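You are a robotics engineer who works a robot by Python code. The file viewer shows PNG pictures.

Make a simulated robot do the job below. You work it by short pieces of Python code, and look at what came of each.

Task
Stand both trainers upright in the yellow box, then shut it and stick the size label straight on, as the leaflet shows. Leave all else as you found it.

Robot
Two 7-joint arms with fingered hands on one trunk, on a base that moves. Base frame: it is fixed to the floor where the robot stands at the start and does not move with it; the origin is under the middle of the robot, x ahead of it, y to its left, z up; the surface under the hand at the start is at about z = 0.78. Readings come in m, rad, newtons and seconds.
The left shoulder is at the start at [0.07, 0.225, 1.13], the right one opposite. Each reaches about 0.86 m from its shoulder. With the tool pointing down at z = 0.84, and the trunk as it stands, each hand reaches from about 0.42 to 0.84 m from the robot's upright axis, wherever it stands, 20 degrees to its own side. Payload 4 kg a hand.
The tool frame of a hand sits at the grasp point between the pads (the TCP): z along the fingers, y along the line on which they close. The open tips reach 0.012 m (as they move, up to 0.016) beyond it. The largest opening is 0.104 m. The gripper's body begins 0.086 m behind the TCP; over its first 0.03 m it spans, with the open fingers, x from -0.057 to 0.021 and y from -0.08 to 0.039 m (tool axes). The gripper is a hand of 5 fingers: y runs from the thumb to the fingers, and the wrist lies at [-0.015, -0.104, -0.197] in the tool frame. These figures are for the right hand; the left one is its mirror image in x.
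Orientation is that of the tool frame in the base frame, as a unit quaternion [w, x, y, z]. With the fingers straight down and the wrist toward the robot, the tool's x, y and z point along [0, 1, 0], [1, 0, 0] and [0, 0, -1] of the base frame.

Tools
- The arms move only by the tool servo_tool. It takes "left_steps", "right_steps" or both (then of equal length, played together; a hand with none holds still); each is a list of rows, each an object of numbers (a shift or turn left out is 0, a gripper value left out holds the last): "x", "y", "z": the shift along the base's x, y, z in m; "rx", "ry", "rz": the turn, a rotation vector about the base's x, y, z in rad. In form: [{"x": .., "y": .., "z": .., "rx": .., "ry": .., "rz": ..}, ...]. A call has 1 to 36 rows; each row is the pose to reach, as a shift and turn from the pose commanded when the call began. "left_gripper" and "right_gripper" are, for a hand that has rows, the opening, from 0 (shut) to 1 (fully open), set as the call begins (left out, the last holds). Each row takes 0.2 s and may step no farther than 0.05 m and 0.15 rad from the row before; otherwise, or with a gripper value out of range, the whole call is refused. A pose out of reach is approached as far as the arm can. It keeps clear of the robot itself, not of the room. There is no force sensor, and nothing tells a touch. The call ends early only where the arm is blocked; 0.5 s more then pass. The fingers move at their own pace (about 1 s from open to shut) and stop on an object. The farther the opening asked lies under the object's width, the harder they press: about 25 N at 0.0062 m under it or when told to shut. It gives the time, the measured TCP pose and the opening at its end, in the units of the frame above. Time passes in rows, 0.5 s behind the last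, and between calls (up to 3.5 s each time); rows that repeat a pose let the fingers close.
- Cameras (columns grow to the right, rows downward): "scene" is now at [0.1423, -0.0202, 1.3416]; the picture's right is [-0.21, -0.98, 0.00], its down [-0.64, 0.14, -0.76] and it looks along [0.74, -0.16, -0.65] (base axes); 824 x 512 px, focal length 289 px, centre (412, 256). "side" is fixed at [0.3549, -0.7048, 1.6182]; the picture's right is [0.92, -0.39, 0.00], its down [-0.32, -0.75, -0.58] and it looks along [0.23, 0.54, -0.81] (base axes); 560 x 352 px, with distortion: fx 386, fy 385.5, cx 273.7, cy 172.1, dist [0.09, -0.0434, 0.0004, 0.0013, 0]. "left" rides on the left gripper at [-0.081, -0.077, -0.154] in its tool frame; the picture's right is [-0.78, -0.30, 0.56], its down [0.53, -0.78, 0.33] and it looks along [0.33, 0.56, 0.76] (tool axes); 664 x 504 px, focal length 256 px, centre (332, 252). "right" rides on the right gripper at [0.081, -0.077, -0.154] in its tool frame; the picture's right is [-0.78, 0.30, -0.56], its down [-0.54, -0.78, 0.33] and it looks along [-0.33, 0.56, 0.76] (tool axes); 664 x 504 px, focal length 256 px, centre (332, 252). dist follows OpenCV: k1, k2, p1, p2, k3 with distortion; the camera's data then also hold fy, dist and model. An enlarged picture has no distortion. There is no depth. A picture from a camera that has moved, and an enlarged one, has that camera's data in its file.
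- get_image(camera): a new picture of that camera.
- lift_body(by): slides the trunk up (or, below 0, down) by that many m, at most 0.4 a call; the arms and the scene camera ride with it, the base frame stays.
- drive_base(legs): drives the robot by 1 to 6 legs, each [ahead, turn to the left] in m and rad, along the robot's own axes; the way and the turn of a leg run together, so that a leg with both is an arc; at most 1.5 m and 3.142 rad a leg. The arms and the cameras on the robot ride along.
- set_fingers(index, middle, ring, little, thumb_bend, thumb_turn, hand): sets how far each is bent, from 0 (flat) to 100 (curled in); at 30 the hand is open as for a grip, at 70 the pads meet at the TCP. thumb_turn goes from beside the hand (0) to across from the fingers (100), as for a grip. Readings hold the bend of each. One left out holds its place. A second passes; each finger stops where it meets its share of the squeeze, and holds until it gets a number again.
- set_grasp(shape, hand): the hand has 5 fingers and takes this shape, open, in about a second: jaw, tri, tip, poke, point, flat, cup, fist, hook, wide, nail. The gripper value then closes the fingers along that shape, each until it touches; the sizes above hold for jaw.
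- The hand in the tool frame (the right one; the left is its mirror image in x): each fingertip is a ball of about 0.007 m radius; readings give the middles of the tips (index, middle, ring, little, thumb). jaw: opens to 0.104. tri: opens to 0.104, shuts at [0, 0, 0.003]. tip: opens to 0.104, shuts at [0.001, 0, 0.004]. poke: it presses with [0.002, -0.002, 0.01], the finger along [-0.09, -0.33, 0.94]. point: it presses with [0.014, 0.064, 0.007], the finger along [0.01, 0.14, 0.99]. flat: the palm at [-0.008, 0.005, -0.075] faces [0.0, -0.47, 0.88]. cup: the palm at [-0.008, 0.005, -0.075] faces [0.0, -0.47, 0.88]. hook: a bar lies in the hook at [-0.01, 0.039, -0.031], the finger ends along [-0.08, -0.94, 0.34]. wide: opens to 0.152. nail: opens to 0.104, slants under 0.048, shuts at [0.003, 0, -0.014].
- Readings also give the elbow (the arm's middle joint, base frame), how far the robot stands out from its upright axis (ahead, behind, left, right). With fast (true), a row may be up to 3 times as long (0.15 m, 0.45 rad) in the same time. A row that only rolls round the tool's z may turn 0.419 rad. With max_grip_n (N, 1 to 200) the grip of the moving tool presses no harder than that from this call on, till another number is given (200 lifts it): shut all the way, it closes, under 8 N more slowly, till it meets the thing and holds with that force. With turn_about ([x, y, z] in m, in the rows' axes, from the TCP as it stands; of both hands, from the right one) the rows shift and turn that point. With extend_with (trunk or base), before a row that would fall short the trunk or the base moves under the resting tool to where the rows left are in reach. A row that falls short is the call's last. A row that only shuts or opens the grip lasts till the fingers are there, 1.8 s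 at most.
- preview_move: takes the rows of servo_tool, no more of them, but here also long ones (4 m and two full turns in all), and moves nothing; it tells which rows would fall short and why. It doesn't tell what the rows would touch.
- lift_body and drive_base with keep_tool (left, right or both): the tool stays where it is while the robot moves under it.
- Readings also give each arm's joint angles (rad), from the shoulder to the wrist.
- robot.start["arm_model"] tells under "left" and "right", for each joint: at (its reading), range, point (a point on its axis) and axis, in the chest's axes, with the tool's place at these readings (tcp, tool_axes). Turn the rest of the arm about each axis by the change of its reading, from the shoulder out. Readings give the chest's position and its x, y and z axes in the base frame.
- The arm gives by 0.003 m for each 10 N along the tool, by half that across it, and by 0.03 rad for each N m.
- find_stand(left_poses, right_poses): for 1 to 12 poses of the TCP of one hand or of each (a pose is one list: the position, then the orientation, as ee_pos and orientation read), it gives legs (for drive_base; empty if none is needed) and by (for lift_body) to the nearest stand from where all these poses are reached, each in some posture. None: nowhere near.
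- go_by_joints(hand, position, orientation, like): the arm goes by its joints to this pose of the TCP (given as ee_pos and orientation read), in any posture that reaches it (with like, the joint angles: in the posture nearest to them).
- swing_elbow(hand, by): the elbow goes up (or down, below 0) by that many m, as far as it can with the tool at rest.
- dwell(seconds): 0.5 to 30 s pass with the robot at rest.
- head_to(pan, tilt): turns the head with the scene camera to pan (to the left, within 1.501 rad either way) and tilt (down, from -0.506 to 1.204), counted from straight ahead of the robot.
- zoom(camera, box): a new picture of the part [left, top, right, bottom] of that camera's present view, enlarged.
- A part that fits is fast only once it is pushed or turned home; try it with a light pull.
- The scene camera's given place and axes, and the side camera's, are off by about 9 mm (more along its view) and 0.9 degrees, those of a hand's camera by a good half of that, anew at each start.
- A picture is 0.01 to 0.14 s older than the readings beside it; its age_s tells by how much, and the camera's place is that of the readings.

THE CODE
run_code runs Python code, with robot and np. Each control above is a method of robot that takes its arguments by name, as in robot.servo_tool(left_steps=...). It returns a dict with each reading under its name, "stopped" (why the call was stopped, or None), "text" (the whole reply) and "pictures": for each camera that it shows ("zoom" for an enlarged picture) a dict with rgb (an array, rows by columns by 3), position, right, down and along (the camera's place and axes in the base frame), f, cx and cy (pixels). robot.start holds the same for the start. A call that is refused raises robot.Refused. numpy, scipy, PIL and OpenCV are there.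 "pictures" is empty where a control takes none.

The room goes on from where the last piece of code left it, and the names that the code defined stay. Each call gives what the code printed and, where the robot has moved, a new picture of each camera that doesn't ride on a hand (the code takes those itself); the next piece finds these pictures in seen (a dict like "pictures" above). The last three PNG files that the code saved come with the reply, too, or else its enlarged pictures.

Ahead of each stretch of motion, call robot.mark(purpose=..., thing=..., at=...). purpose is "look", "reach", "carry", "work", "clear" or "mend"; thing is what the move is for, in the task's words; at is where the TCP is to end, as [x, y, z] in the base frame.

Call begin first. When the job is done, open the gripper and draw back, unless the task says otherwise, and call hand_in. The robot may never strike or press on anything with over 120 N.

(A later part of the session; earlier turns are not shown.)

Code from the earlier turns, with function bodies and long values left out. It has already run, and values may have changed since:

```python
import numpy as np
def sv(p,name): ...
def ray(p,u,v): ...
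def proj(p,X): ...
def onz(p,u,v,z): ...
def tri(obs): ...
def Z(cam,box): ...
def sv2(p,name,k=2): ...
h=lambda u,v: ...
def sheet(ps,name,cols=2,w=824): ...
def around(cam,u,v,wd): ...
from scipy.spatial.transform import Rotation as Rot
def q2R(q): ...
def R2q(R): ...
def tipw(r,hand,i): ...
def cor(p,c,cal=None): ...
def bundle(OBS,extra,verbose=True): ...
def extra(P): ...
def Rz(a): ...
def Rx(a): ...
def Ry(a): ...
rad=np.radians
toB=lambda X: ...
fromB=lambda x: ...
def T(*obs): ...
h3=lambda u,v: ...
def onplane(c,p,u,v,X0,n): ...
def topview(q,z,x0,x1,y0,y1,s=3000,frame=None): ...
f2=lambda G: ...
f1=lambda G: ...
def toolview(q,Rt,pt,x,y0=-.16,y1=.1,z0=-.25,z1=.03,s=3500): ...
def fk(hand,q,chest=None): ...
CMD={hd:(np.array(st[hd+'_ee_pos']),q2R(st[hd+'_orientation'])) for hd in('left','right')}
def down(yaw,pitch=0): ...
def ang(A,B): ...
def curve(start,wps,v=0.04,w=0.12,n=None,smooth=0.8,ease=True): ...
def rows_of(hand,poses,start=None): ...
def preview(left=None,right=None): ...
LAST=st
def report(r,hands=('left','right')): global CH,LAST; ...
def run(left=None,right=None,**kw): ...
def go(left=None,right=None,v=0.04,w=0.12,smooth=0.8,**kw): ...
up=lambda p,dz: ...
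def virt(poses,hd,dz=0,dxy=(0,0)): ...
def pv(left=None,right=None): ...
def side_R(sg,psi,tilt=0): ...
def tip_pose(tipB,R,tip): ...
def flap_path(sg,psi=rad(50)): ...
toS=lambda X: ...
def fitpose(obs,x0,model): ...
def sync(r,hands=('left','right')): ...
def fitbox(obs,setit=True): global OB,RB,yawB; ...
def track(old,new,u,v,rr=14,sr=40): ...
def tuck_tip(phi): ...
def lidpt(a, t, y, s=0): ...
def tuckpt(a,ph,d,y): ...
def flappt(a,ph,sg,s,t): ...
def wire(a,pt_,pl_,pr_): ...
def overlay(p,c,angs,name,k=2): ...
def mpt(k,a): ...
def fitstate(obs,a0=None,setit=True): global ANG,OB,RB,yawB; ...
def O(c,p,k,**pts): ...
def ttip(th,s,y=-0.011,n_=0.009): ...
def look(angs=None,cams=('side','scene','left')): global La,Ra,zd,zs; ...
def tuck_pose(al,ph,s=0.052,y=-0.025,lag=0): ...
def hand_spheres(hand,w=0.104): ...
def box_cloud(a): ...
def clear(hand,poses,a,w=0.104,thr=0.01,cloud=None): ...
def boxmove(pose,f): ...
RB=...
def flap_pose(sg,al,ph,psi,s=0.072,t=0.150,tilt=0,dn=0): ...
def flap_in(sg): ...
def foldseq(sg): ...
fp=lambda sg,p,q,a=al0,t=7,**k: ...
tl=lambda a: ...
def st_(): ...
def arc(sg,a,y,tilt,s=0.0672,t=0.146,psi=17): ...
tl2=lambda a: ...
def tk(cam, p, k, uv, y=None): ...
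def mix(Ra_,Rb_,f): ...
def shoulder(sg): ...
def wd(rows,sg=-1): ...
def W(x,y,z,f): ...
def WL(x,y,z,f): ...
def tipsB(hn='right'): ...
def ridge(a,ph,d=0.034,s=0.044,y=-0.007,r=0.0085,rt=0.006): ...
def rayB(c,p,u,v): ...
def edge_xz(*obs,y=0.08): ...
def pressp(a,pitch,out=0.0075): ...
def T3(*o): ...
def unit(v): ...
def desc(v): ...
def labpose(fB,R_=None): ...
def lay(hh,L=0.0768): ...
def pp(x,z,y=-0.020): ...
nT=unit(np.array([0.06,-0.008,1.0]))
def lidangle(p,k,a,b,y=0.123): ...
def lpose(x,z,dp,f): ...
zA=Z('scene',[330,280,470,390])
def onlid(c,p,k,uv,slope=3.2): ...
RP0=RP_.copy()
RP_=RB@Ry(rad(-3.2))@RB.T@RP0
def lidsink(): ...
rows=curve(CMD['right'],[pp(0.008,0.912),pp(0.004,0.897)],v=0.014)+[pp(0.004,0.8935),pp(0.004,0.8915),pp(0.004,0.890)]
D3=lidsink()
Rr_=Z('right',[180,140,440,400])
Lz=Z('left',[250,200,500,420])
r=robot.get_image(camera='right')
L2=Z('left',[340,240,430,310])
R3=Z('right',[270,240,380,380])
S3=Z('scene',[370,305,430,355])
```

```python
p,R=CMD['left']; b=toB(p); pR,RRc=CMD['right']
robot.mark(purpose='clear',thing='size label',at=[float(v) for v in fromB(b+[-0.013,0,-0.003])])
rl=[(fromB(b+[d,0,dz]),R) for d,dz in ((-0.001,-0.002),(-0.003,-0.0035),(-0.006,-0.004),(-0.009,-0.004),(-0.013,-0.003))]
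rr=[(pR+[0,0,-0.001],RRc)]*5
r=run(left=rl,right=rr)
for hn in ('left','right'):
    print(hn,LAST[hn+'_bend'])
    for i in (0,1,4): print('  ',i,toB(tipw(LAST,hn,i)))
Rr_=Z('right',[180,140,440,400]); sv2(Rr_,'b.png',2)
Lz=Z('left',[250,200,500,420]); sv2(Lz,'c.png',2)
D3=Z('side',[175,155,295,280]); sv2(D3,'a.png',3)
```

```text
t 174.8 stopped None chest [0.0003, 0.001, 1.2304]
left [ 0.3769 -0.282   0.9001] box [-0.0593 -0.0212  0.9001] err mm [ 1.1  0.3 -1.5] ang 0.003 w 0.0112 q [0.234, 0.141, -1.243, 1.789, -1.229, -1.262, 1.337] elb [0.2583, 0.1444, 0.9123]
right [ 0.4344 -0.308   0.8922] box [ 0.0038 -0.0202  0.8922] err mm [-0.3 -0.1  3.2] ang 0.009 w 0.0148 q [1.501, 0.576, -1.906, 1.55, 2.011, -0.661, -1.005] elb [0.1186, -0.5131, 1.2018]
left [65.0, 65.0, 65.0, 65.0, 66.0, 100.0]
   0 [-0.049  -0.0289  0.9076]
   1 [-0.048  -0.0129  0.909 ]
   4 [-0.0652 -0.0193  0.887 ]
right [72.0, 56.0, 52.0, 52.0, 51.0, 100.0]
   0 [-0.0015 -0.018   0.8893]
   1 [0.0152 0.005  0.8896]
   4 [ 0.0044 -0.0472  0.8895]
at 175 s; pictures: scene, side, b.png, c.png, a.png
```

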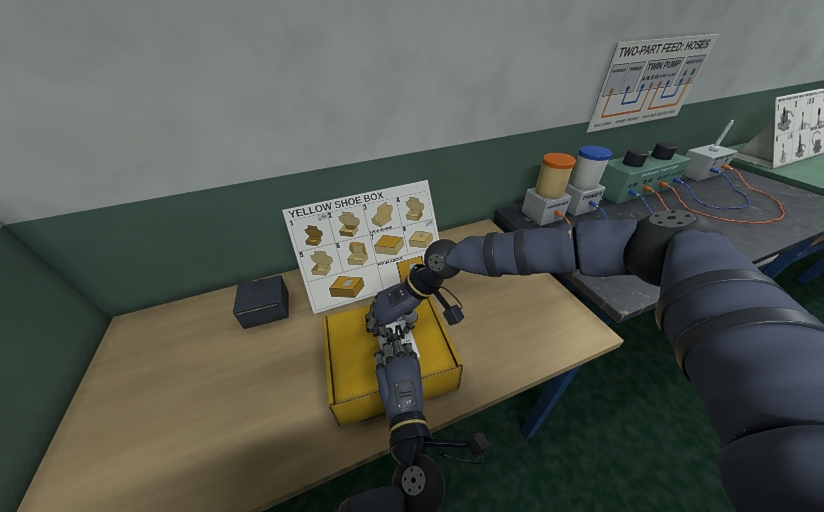

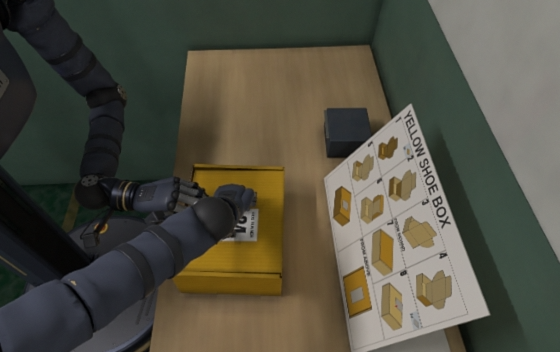

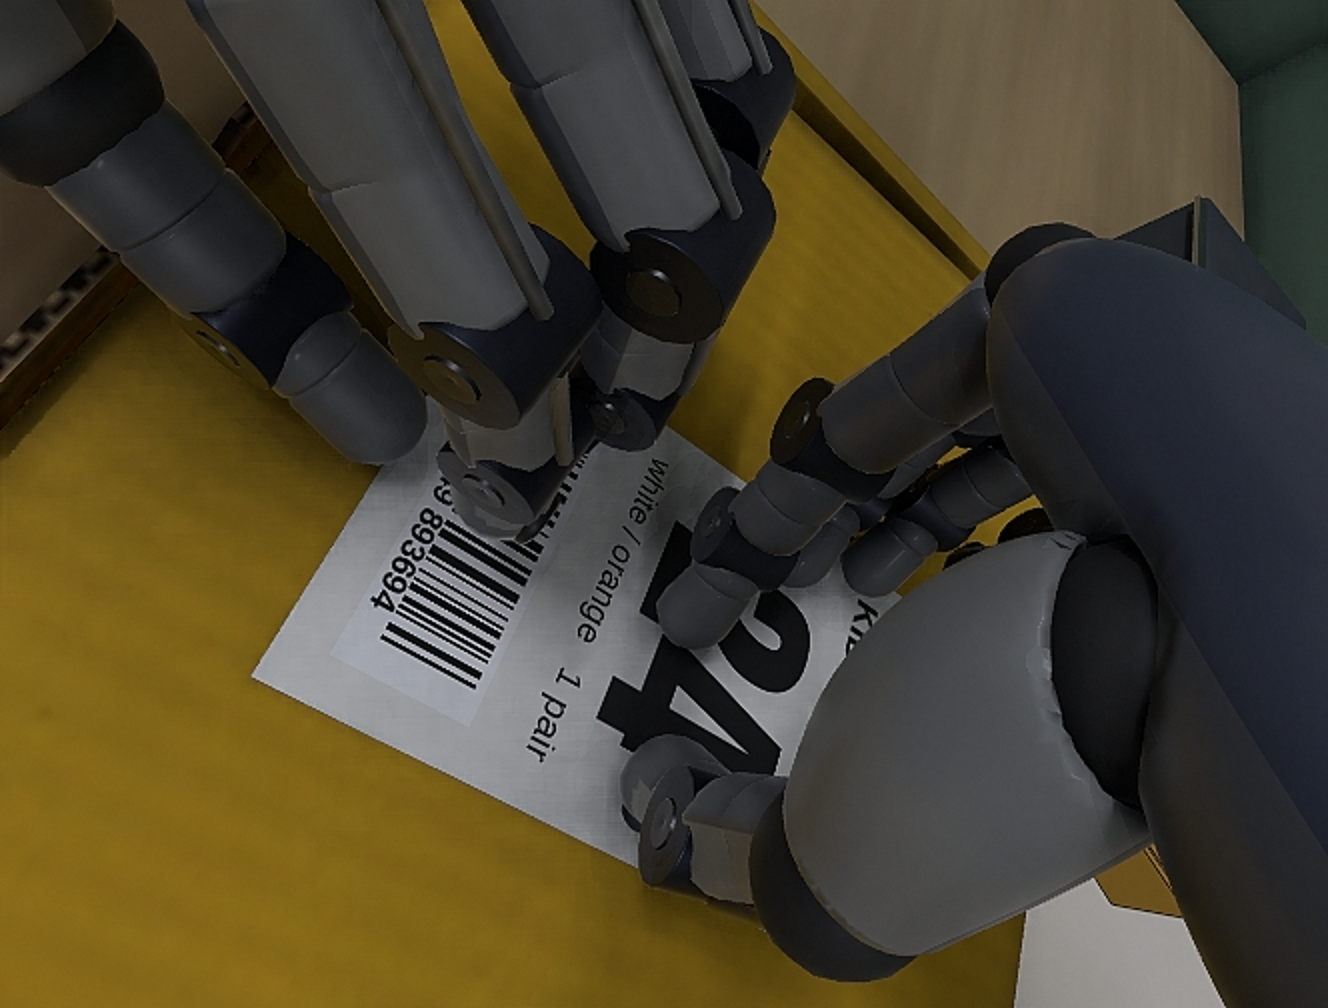

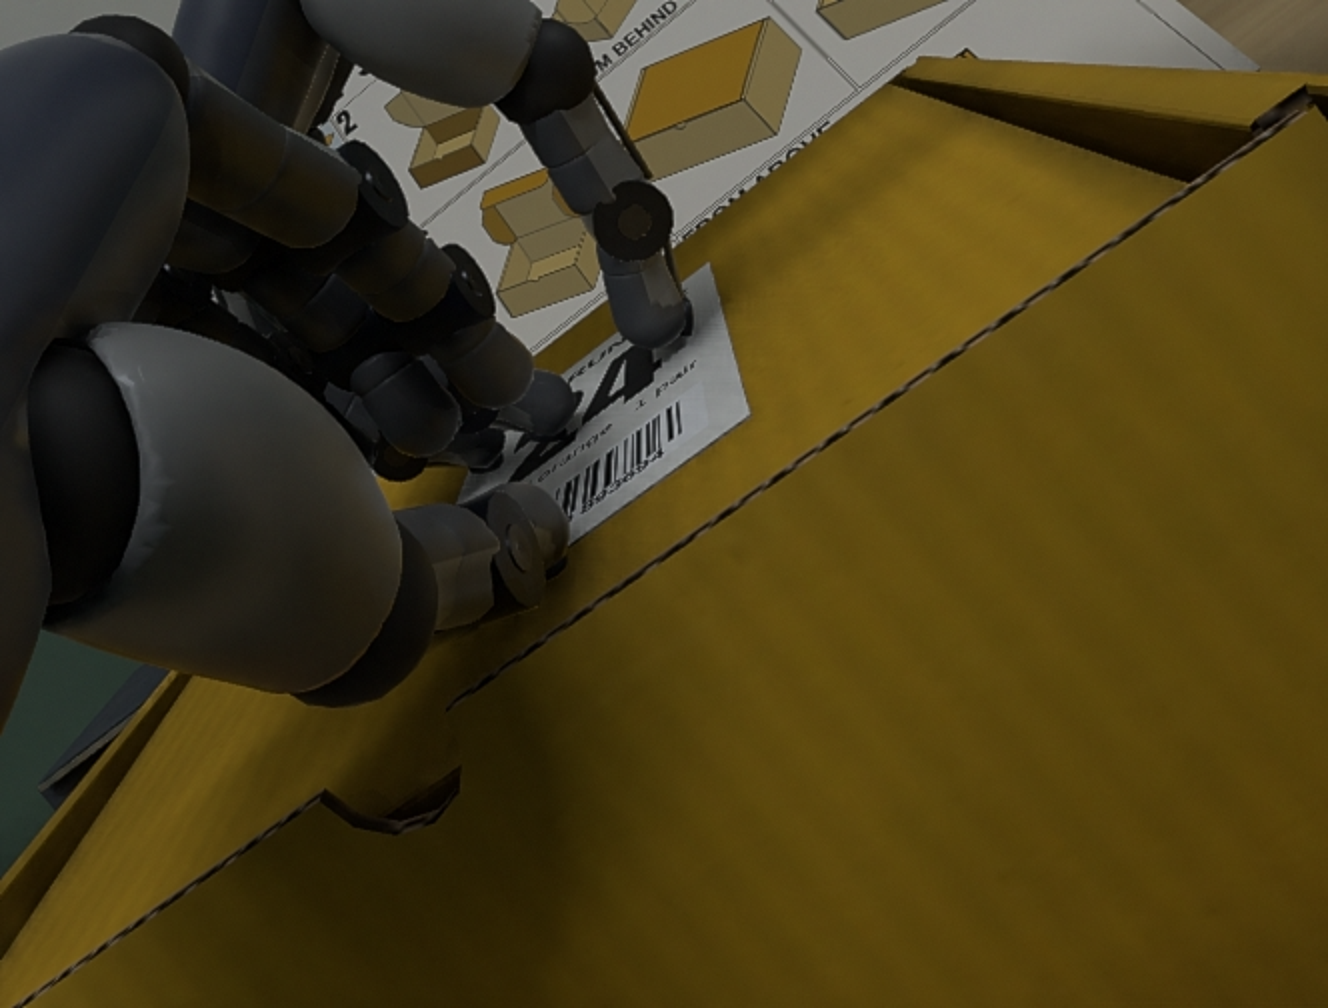

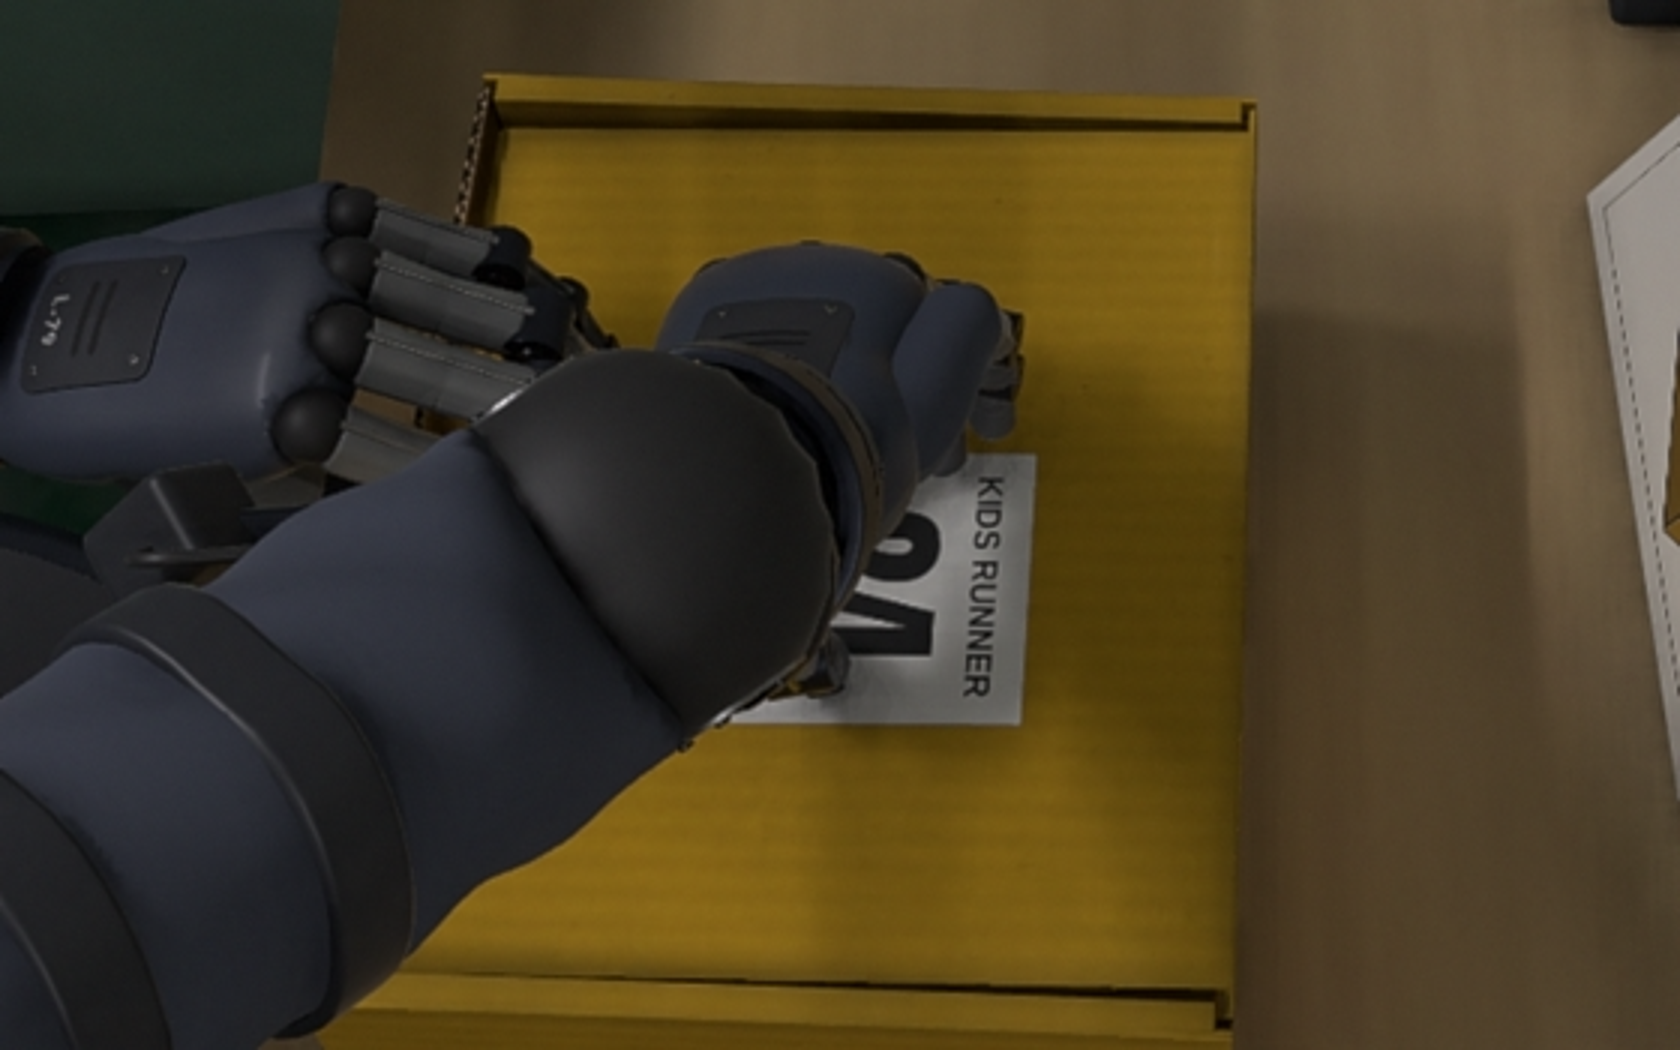

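```python
p,R=CMD['left']; b=toB(p)
end=(fromB([-0.10,0.27,1.00]),RB@down(rad(-10),rad(52)))
robot.mark(purpose='clear',thing='size label',at=[float(v) for v in end[0]])
r=go(left=[(fromB(b+[-0.002,0,0.02]),R),(fromB(b+[-0.02,0.03,0.055]),R)],v=0.022)
r=go(left=[(fromB([-0.095,0.13,0.99]),mix(R,end[1],0.5)),end],v=0.04,left_gripper=1.0)
B0=Z('side',[225,195,295,255]); sv2(B0,'a.png',2)
zA0=Z('scene',[315,285,470,415]); sv2(zA0,'c.png',2)
rows=[pp(0.004+dx,z+0.056*dx) for dx,z in ((0.0005,0.8905),(0.002,0.8912),(0.0035,0.8918),(0.005,0.8924),(0.0065,0.893),(0.008,0.8936),(0.009,0.895),(0.012,0.900))]
robot.mark(purpose='work',thing='size label',at=[float(v) for v in rows[-1][0]])
r=run(right=rows)
B1=Z('side',[225,195,295,255]); sv2(B1,'b.png',2)
print(LAST['right_bend'],LAST['right_fingertips'])
```

```text
t 176.2 stopped None chest [-0.0008, -0.0004, 1.2317]
left [ 0.3693 -0.2453  0.9575] box [-0.0819  0.0087  0.9575] err mm [-1.2  1.3  0.9] ang 0.003 w 0.0112 q [0.209, 0.208, -1.23, 2.046, -1.175, -1.321, 1.155] elb [0.2603, 0.1664, 0.9146]
t 178.1 stopped None chest [-0.0008, -0.0007, 1.2315]
left [ 0.4389 -0.0619  0.9917] box [-0.0973  0.2042  0.9917] err mm [-25.6 -60.6  -8.3] ang 0.019 w 0.0979 q [0.066, 0.979, -1.037, 2.513, -1.028, -1.187, 1.494] elb [0.3201, 0.3775, 1.0332]
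time: 178.1
left_ee_pos: [0.4389, -0.0619, 0.9917]
left_orientation: [0.384, 0.798, 0.415, 0.209]
left_gripper_width: 0.0979
left_shape: jaw
left_bend: [32.0, 30.0, 30.0, 33.0, 34.0, 97.0]
left_fingertips: [[-0.0057, 0.0552, 0.0037], [0.0108, 0.0594, 0.004], [0.0279, 0.0583, -0.0001], [0.0419, 0.0536, -0.017], [0.0002, -0.0587, 0.0016]]
left_joint angles: [0.066, 0.979, -1.037, 2.513, -1.028, -1.187, 1.494]
left_elbow: [0.3201, 0.3775, 1.0332]
left hand out of reach, approached as far as the arm can: row 7 (row 7: joint 4 at its end (1 is at the shoulder); short by 0.026 m and 0.017 rad)
right_ee_pos: [0.4344, -0.3097, 0.8947]
right_orientation: [0.059, 0.217, 0.974, -0.014]
right_gripper_width: 0.013
right_shape: fingers
right_bend: [72.0, 56.0, 52.0, 52.0, 59.0, 100.0]
right_fingertips: [[0.0056, 0.0022, 0.0022], [-0.0111, 0.0252, 0.004], [-0.0276, 0.0314, 0.0006], [-0.0418, 0.033, -0.0117], [0.0001, -0.0248, 0.0045]]
right_joint angles: [1.506, 0.578, -1.908, 1.552, 2.009, -0.665, -1.002]
right_elbow: [0.1164, -0.5161, 1.2024]
left joints allow a turn about the tool's z of: [0.0, -1.92]
trunk travel left (down, up): [-0.726, 0.214]
robot x, y, heading: [0.0011, 0.0004, -0.516]
stands out: [0.586, 0.27, 0.562, 0.466]
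chest position: [-0.0008, -0.0007, 1.2315]
chest axes: [[0.8698, -0.4935, 0.0009], [0.4935, 0.8698, 0.0002], [-0.0009, 0.0003, 1.0]]
head pan, tilt: [-0.215, 0.712]
t 181.2 stopped None chest [0.0007, -0.0011, 1.2307]
right [ 0.4468 -0.3143  0.9029] box [ 0.0177 -0.0206  0.9029] err mm [ 1.2 -1.3  2.2] ang 0.004 w 0.0118 q [1.499, 0.567, -1.873, 1.504, 2.037, -0.707, -1.035] elb [0.1185, -0.5112, 1.2044]
[72.0, 56.0, 52.0, 52.0, 60.0, 100.0] [[0.0056, 0.0022, 0.0022], [-0.0111, 0.0252, 0.004], [-0.0276, 0.0314, 0.0006], [-0.0418, 0.033, -0.0117], [0.0018, -0.0245, 0.0048]]
at 182 s; pictures: scene, side, a.png, c.png, b.png
```

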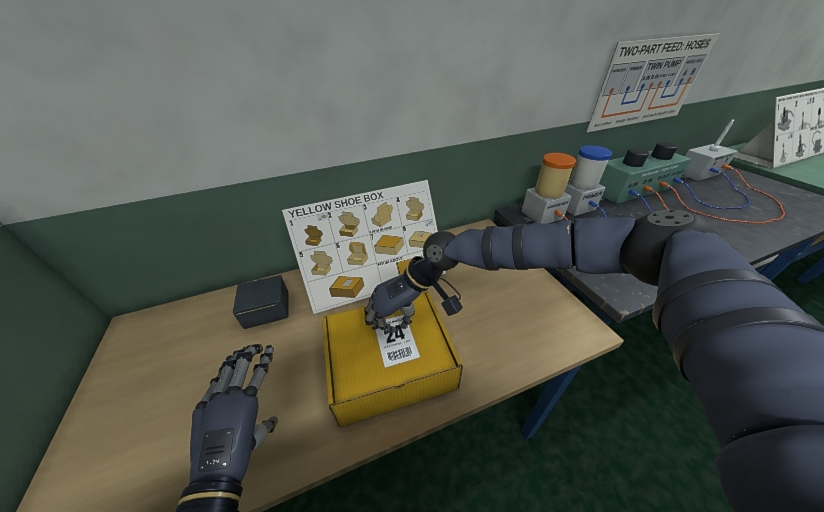

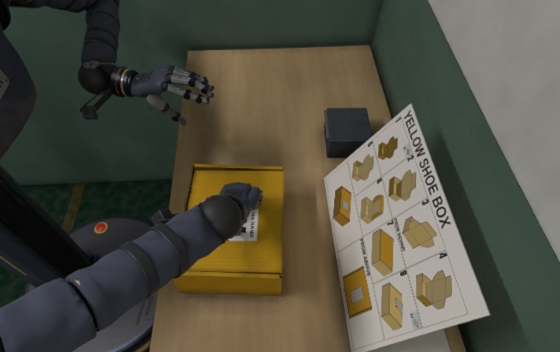

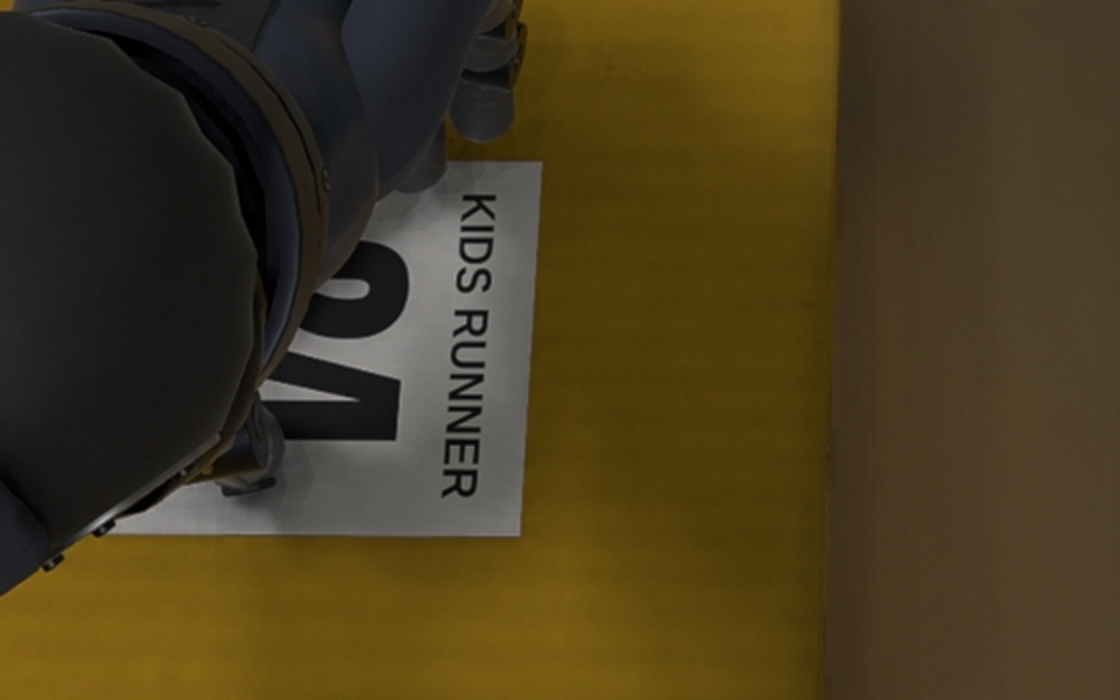

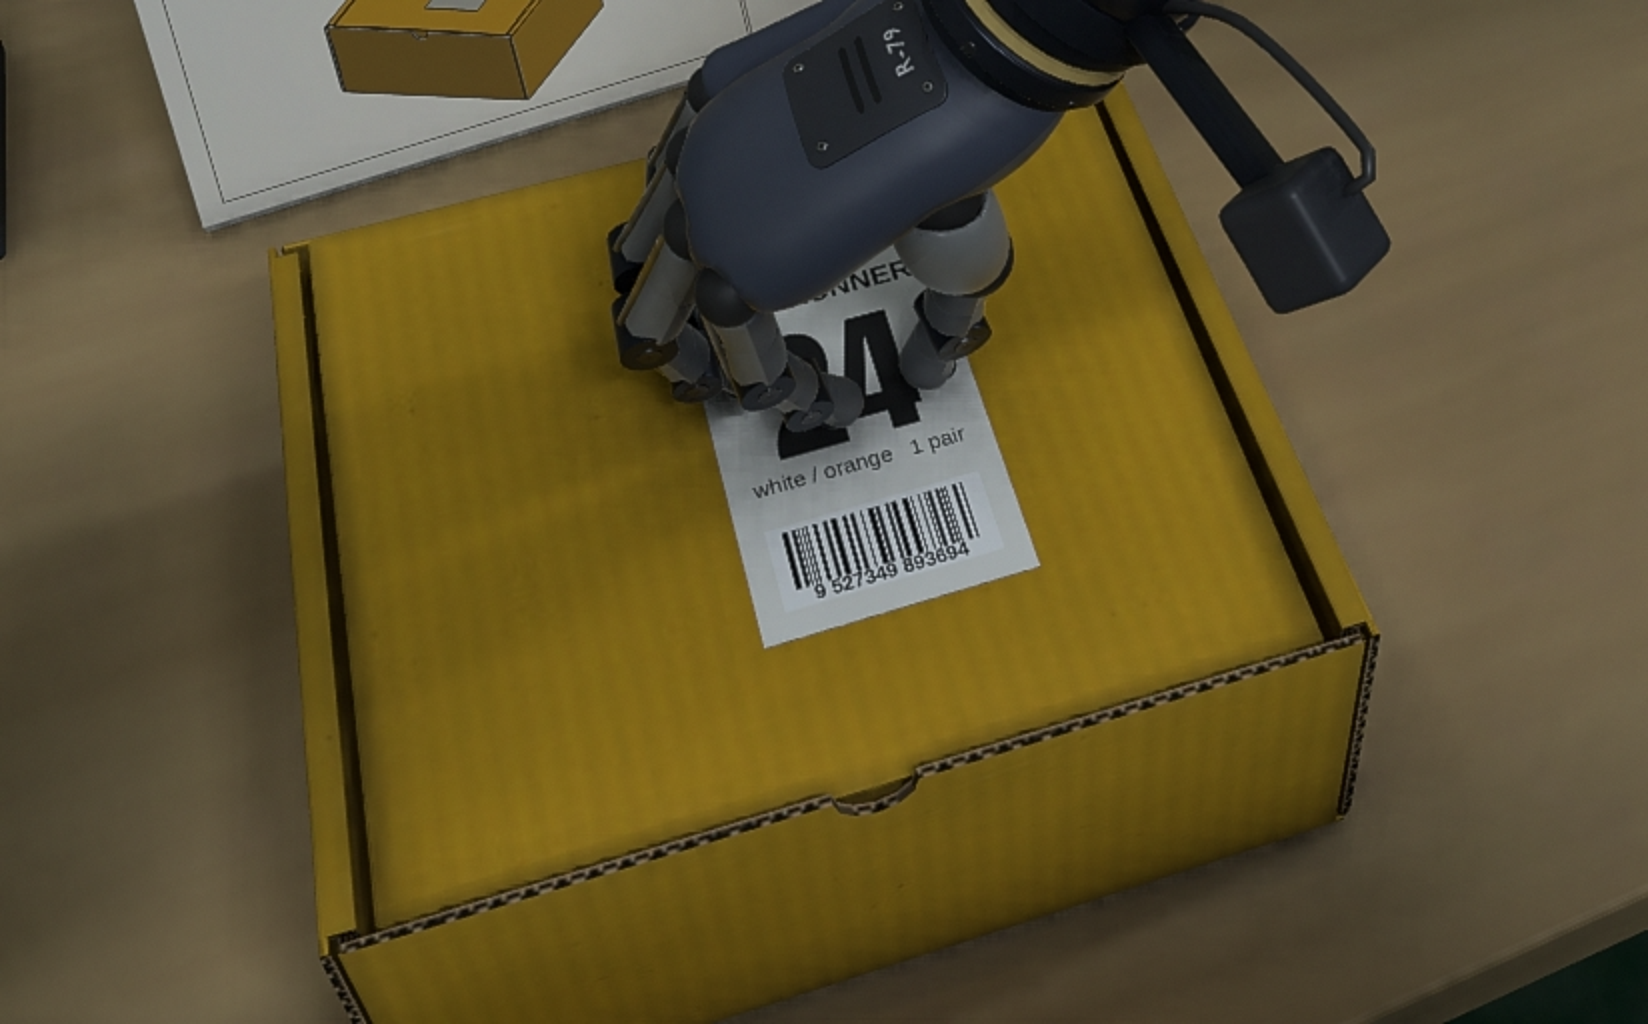

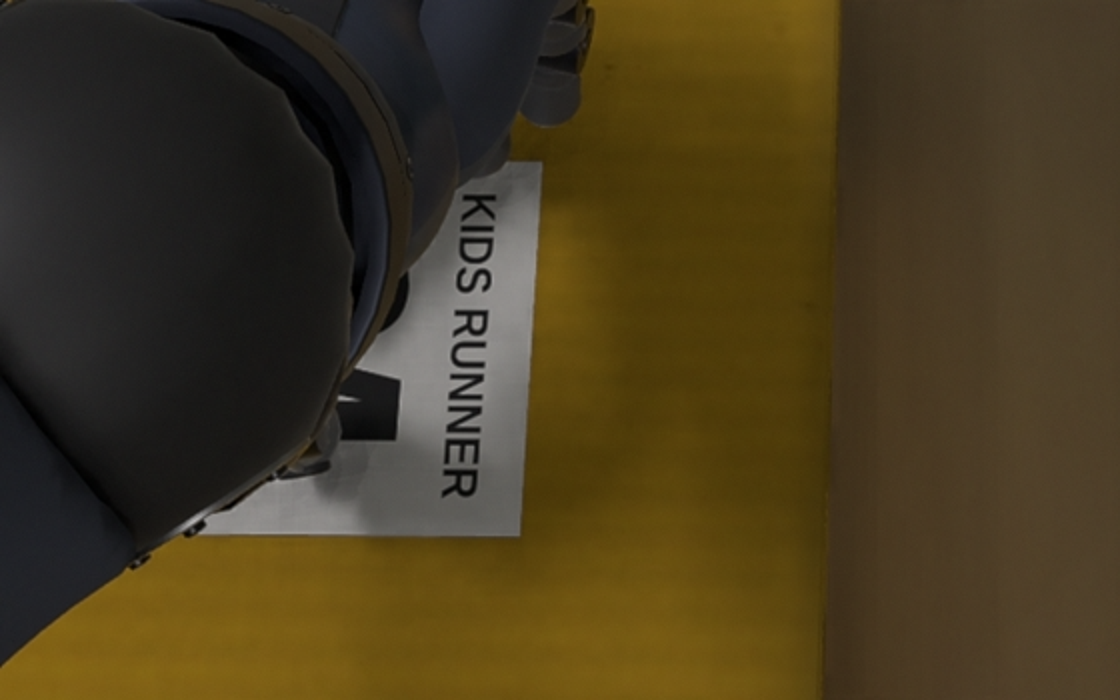

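```python
CMD['left']=(np.array(LAST['left_ee_pos']),q2R(LAST['left_orientation']))
zcx=lambda x:0.892+0.056*(x-0.004)
def station(x): return [pp(x,zcx(x)+d,-0.019) for d in (0.003,-0.001,-0.004,-0.0055,-0.0055,-0.0055)]
def hop(x0,x1): return [pp(x0,zcx(x0)+0.001,-0.019),pp(x0+0.1*(x1-x0),zcx(x0)+0.007,-0.019),pp((x0+x1)/2,zcx(x0)+0.009,-0.019),pp(x0+0.92*(x1-x0),zcx(x1)+0.007,-0.019)]
xs=(0.0345,-0.004,-0.042)
robot.mark(purpose='work',thing='size label',at=[float(v) for v in station(xs[0])[-1][0]])
r=run(right=[pp(0.028,0.902,-0.0195)]+station(xs[0]))
print(LAST['right_bend'],[toB(tipw(LAST,'right',i)) for i in (0,1,4)])
D3=lidsink(); sv2(D3,'a.png',2)
Rr_=Z('right',[180,140,440,400]); sv2(Rr_,'b.png',2)
```

```text
t 183.6 stopped None chest [-0.001, 0.0023, 1.2299]
right [ 0.4624 -0.3193  0.8953] box [ 0.0339 -0.0185  0.8953] err mm [-0.3  0.7  7.1] ang 0.013 w 0.0133 q [1.466, 0.518, -1.84, 1.403, 2.053, -0.744, -1.082] elb [0.1335, -0.5011, 1.1929]
[72.0, 56.0, 52.0, 52.0, 59.0, 100.0] [array([ 0.0286, -0.0163,  0.8924]), array([0.0454, 0.0067, 0.8926]), array([ 0.0323, -0.0441,  0.8914])]
at 185 s; pictures: scene, side, a.png, b.png
```

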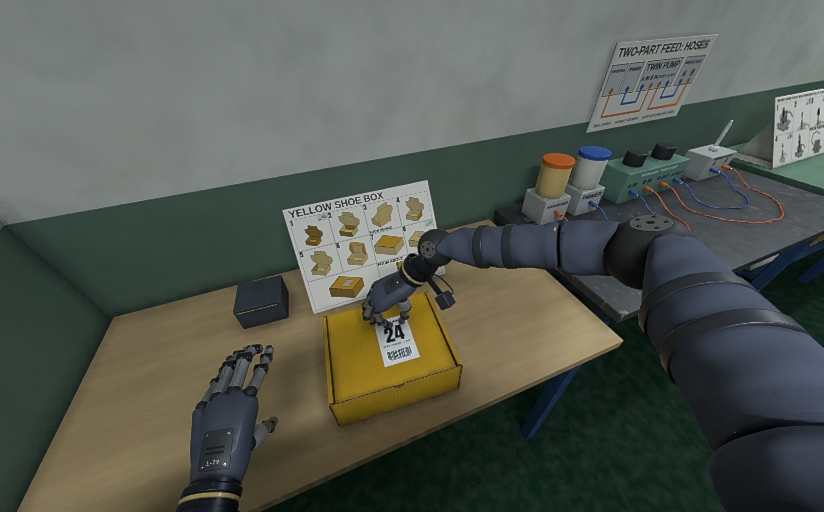

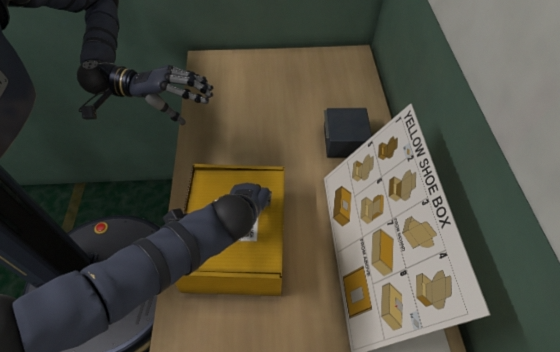

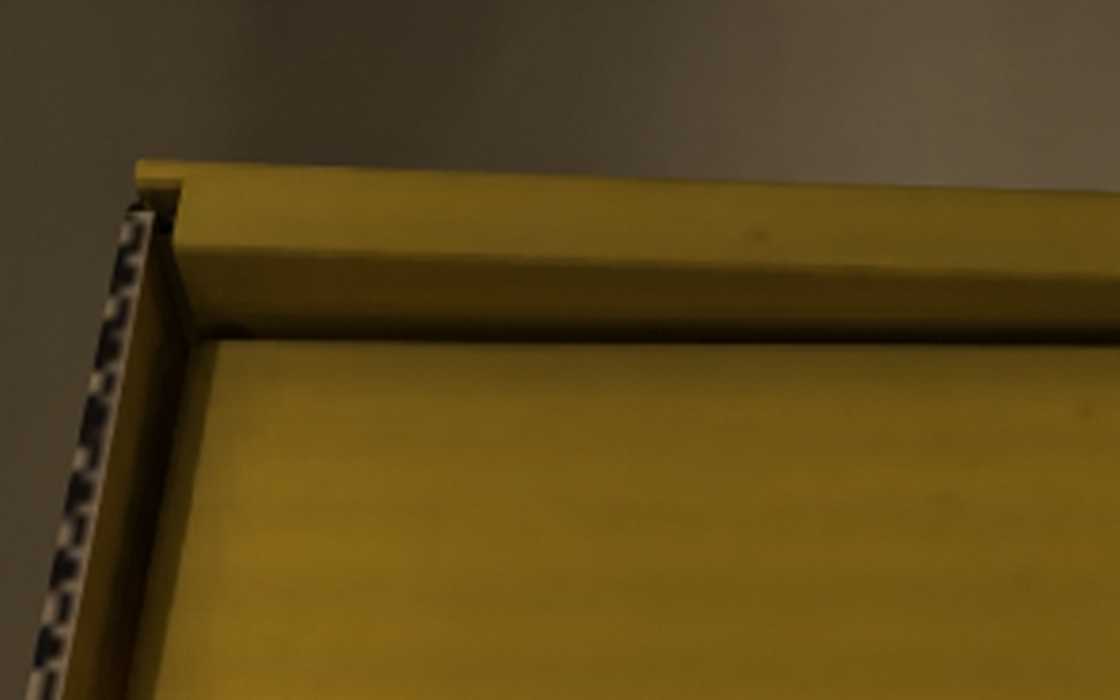

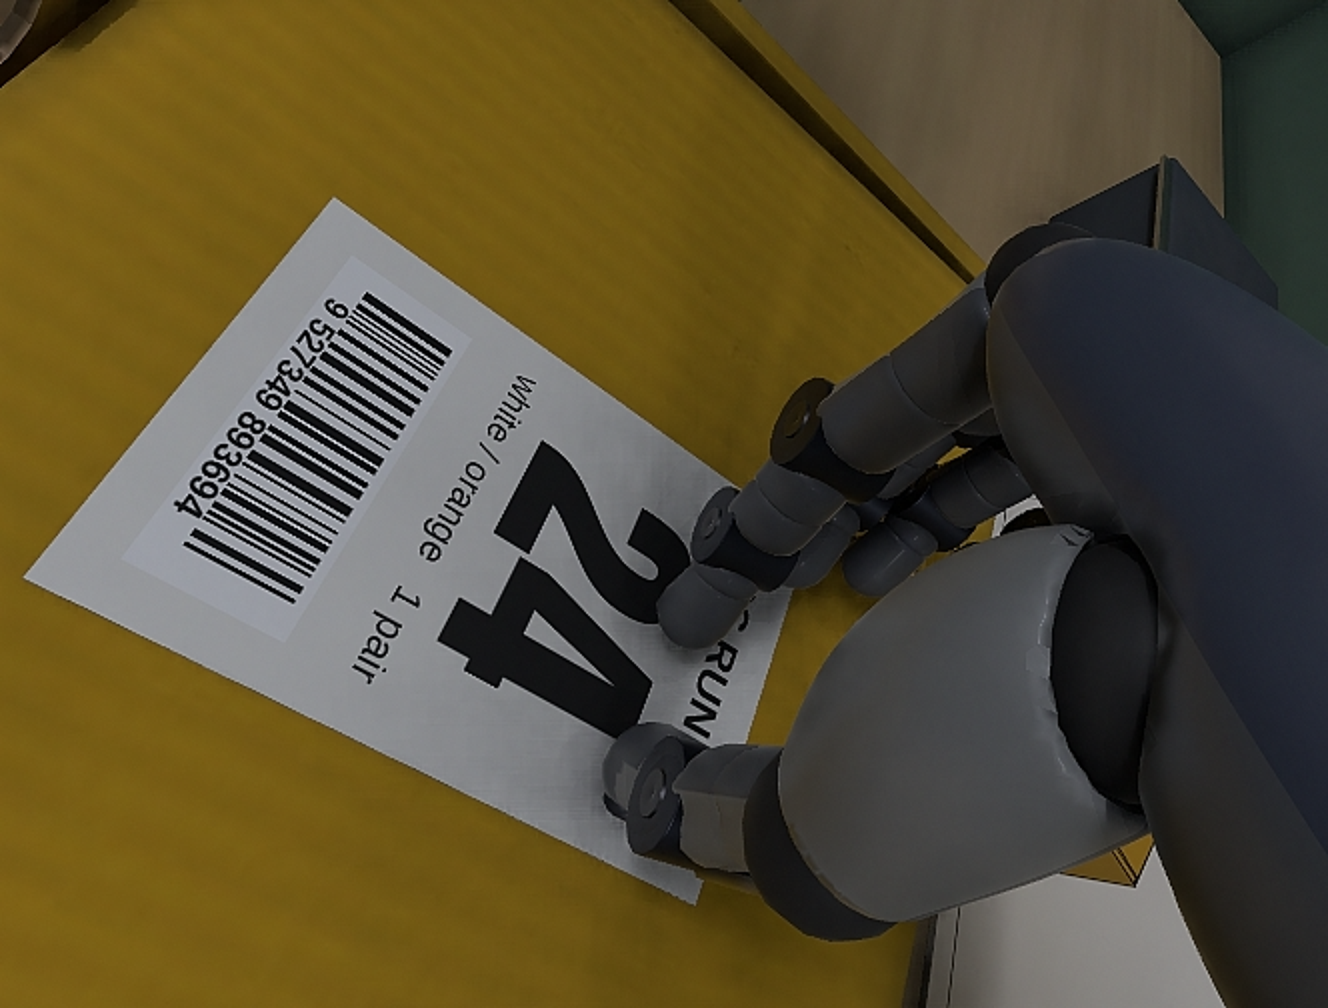

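```python
TIP={'I':np.array([-0.0055,0.002]),'M':np.array([0.0115,0.025]),'T':np.array([-0.001,-0.025])}
GR={'I':np.array([-0.125,0.032]),'M':np.array([0.03,0.035]),'T':np.array([0.02,-0.035]),'0':np.zeros(2)}
def rock(x,k,depth,g=None,y=-0.019):
    g=GR[k] if g is None else g
    dR=RB@Rot.from_rotvec([-g[1],g[0],0]).as_matrix()@RB.T      # extra depth = g.r
    piv=fromB([x,y,zcx(x)-depth-0.0035])
    ex=max(g@v for v in TIP.values())
    return (piv+dR@np.array([0,0,0.0035])+[0,0,ex],dR@RP_)
# check sign
for k in 'IMT':
    p,R=rock(0,k,0); print(k,[round(1000*(toB(p+R@np.array(t))[2]-0.056*toB(p+R@np.array(t))[0]-0.888),1) for t in ([0.006,0.002,0.0028],[-0.011,0.025,0.004],[-0.001,-0.026,0.003],[-0.0276,0.0314,0.0006])])
D_=0.005
mid=lambda a,b:(GR[a]+GR[b])/2
x0,x1,x2=xs
far_=[rock(x0,'M',D_)]*2+[rock(x0,'0',D_,mid('M','I')),rock(x0,'I',D_),rock(x0,'I',D_)]
hop1=[rock(x0,'I',-0.001),rock(x0-0.004,'I',-0.007),rock((x0+x1)/2,'I',-0.009),rock(x1+0.003,'I',-0.006)]
mid_=[rock(x1,'I',-0.001),rock(x1,'I',0.003),rock(x1,'I',D_),rock(x1,'I',D_),rock(x1,'0',D_,mid('M','I')),rock(x1,'M',D_),rock(x1,'M',D_),rock(x1,'T',D_),rock(x1,'T',D_)]
hop2=[rock(x1,'T',-0.001),rock(x1-0.004,'T',-0.007),rock((x1+x2)/2,'T',-0.009),rock(x2+0.003,'T',-0.006)]
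near_=[rock(x2,'T',-0.001),rock(x2,'T',0.003),rock(x2,'T',D_),rock(x2,'T',D_),rock(x2,'M',D_),rock(x2,'M',D_),rock(x2,'0',D_,mid('M','I')),rock(x2,'I',D_),rock(x2,'I',D_)]
rows=far_+hop1+mid_+hop2+near_
print(len(rows),pv(None,rows)['text'][:100])
robot.mark(purpose='work',thing='size label',at=[float(v) for v in rows[-1][0]])
r=run(right=rows)
print(LAST['right_bend'],[toB(tipw(LAST,'right',i)) for i in (0,1,4)])
B1=Z('side',[225,195,295,255]); sv2(B1,'a.png',2)
Rr_=Z('right',[180,140,440,400]); sv2(Rr_,'b.png',2)
zA=Z('scene',[315,285,470,415]); sv2(zA,'c.png',2)
```

```text
I [np.float64(0.6), np.float64(2.0), np.float64(2.4), np.float64(8.3)]
M [np.float64(2.0), np.float64(0.6), np.float64(2.7), np.float64(4.4)]
T [np.float64(1.7), np.float64(2.1), np.float64(0.5), np.float64(6.5)]
    every row is in reach
31 every row is in reach
right fingertips at the last pose, as now bent (base frame): [[0.389, -0.284, 
t 193.6 stopped None chest [-0.0018, 0.0009, 1.232]
right [ 0.3932 -0.2861  0.8918] box [-0.0428 -0.018   0.8918] err mm [0.  1.  6.7] ang 0.012 w 0.0124 q [1.635, 0.621, -2.115, 1.838, 1.634, -0.424, -0.627] elb [0.1024, -0.5222, 1.2392]
[72.0, 55.0, 52.0, 52.0, 59.0, 100.0] [array([-0.0478, -0.0159,  0.8882]), array([-0.031 ,  0.0082,  0.8898]), array([-0.0412, -0.0427,  0.8884])]
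at 196 s; pictures: scene, side, a.png, b.png, c.png
```

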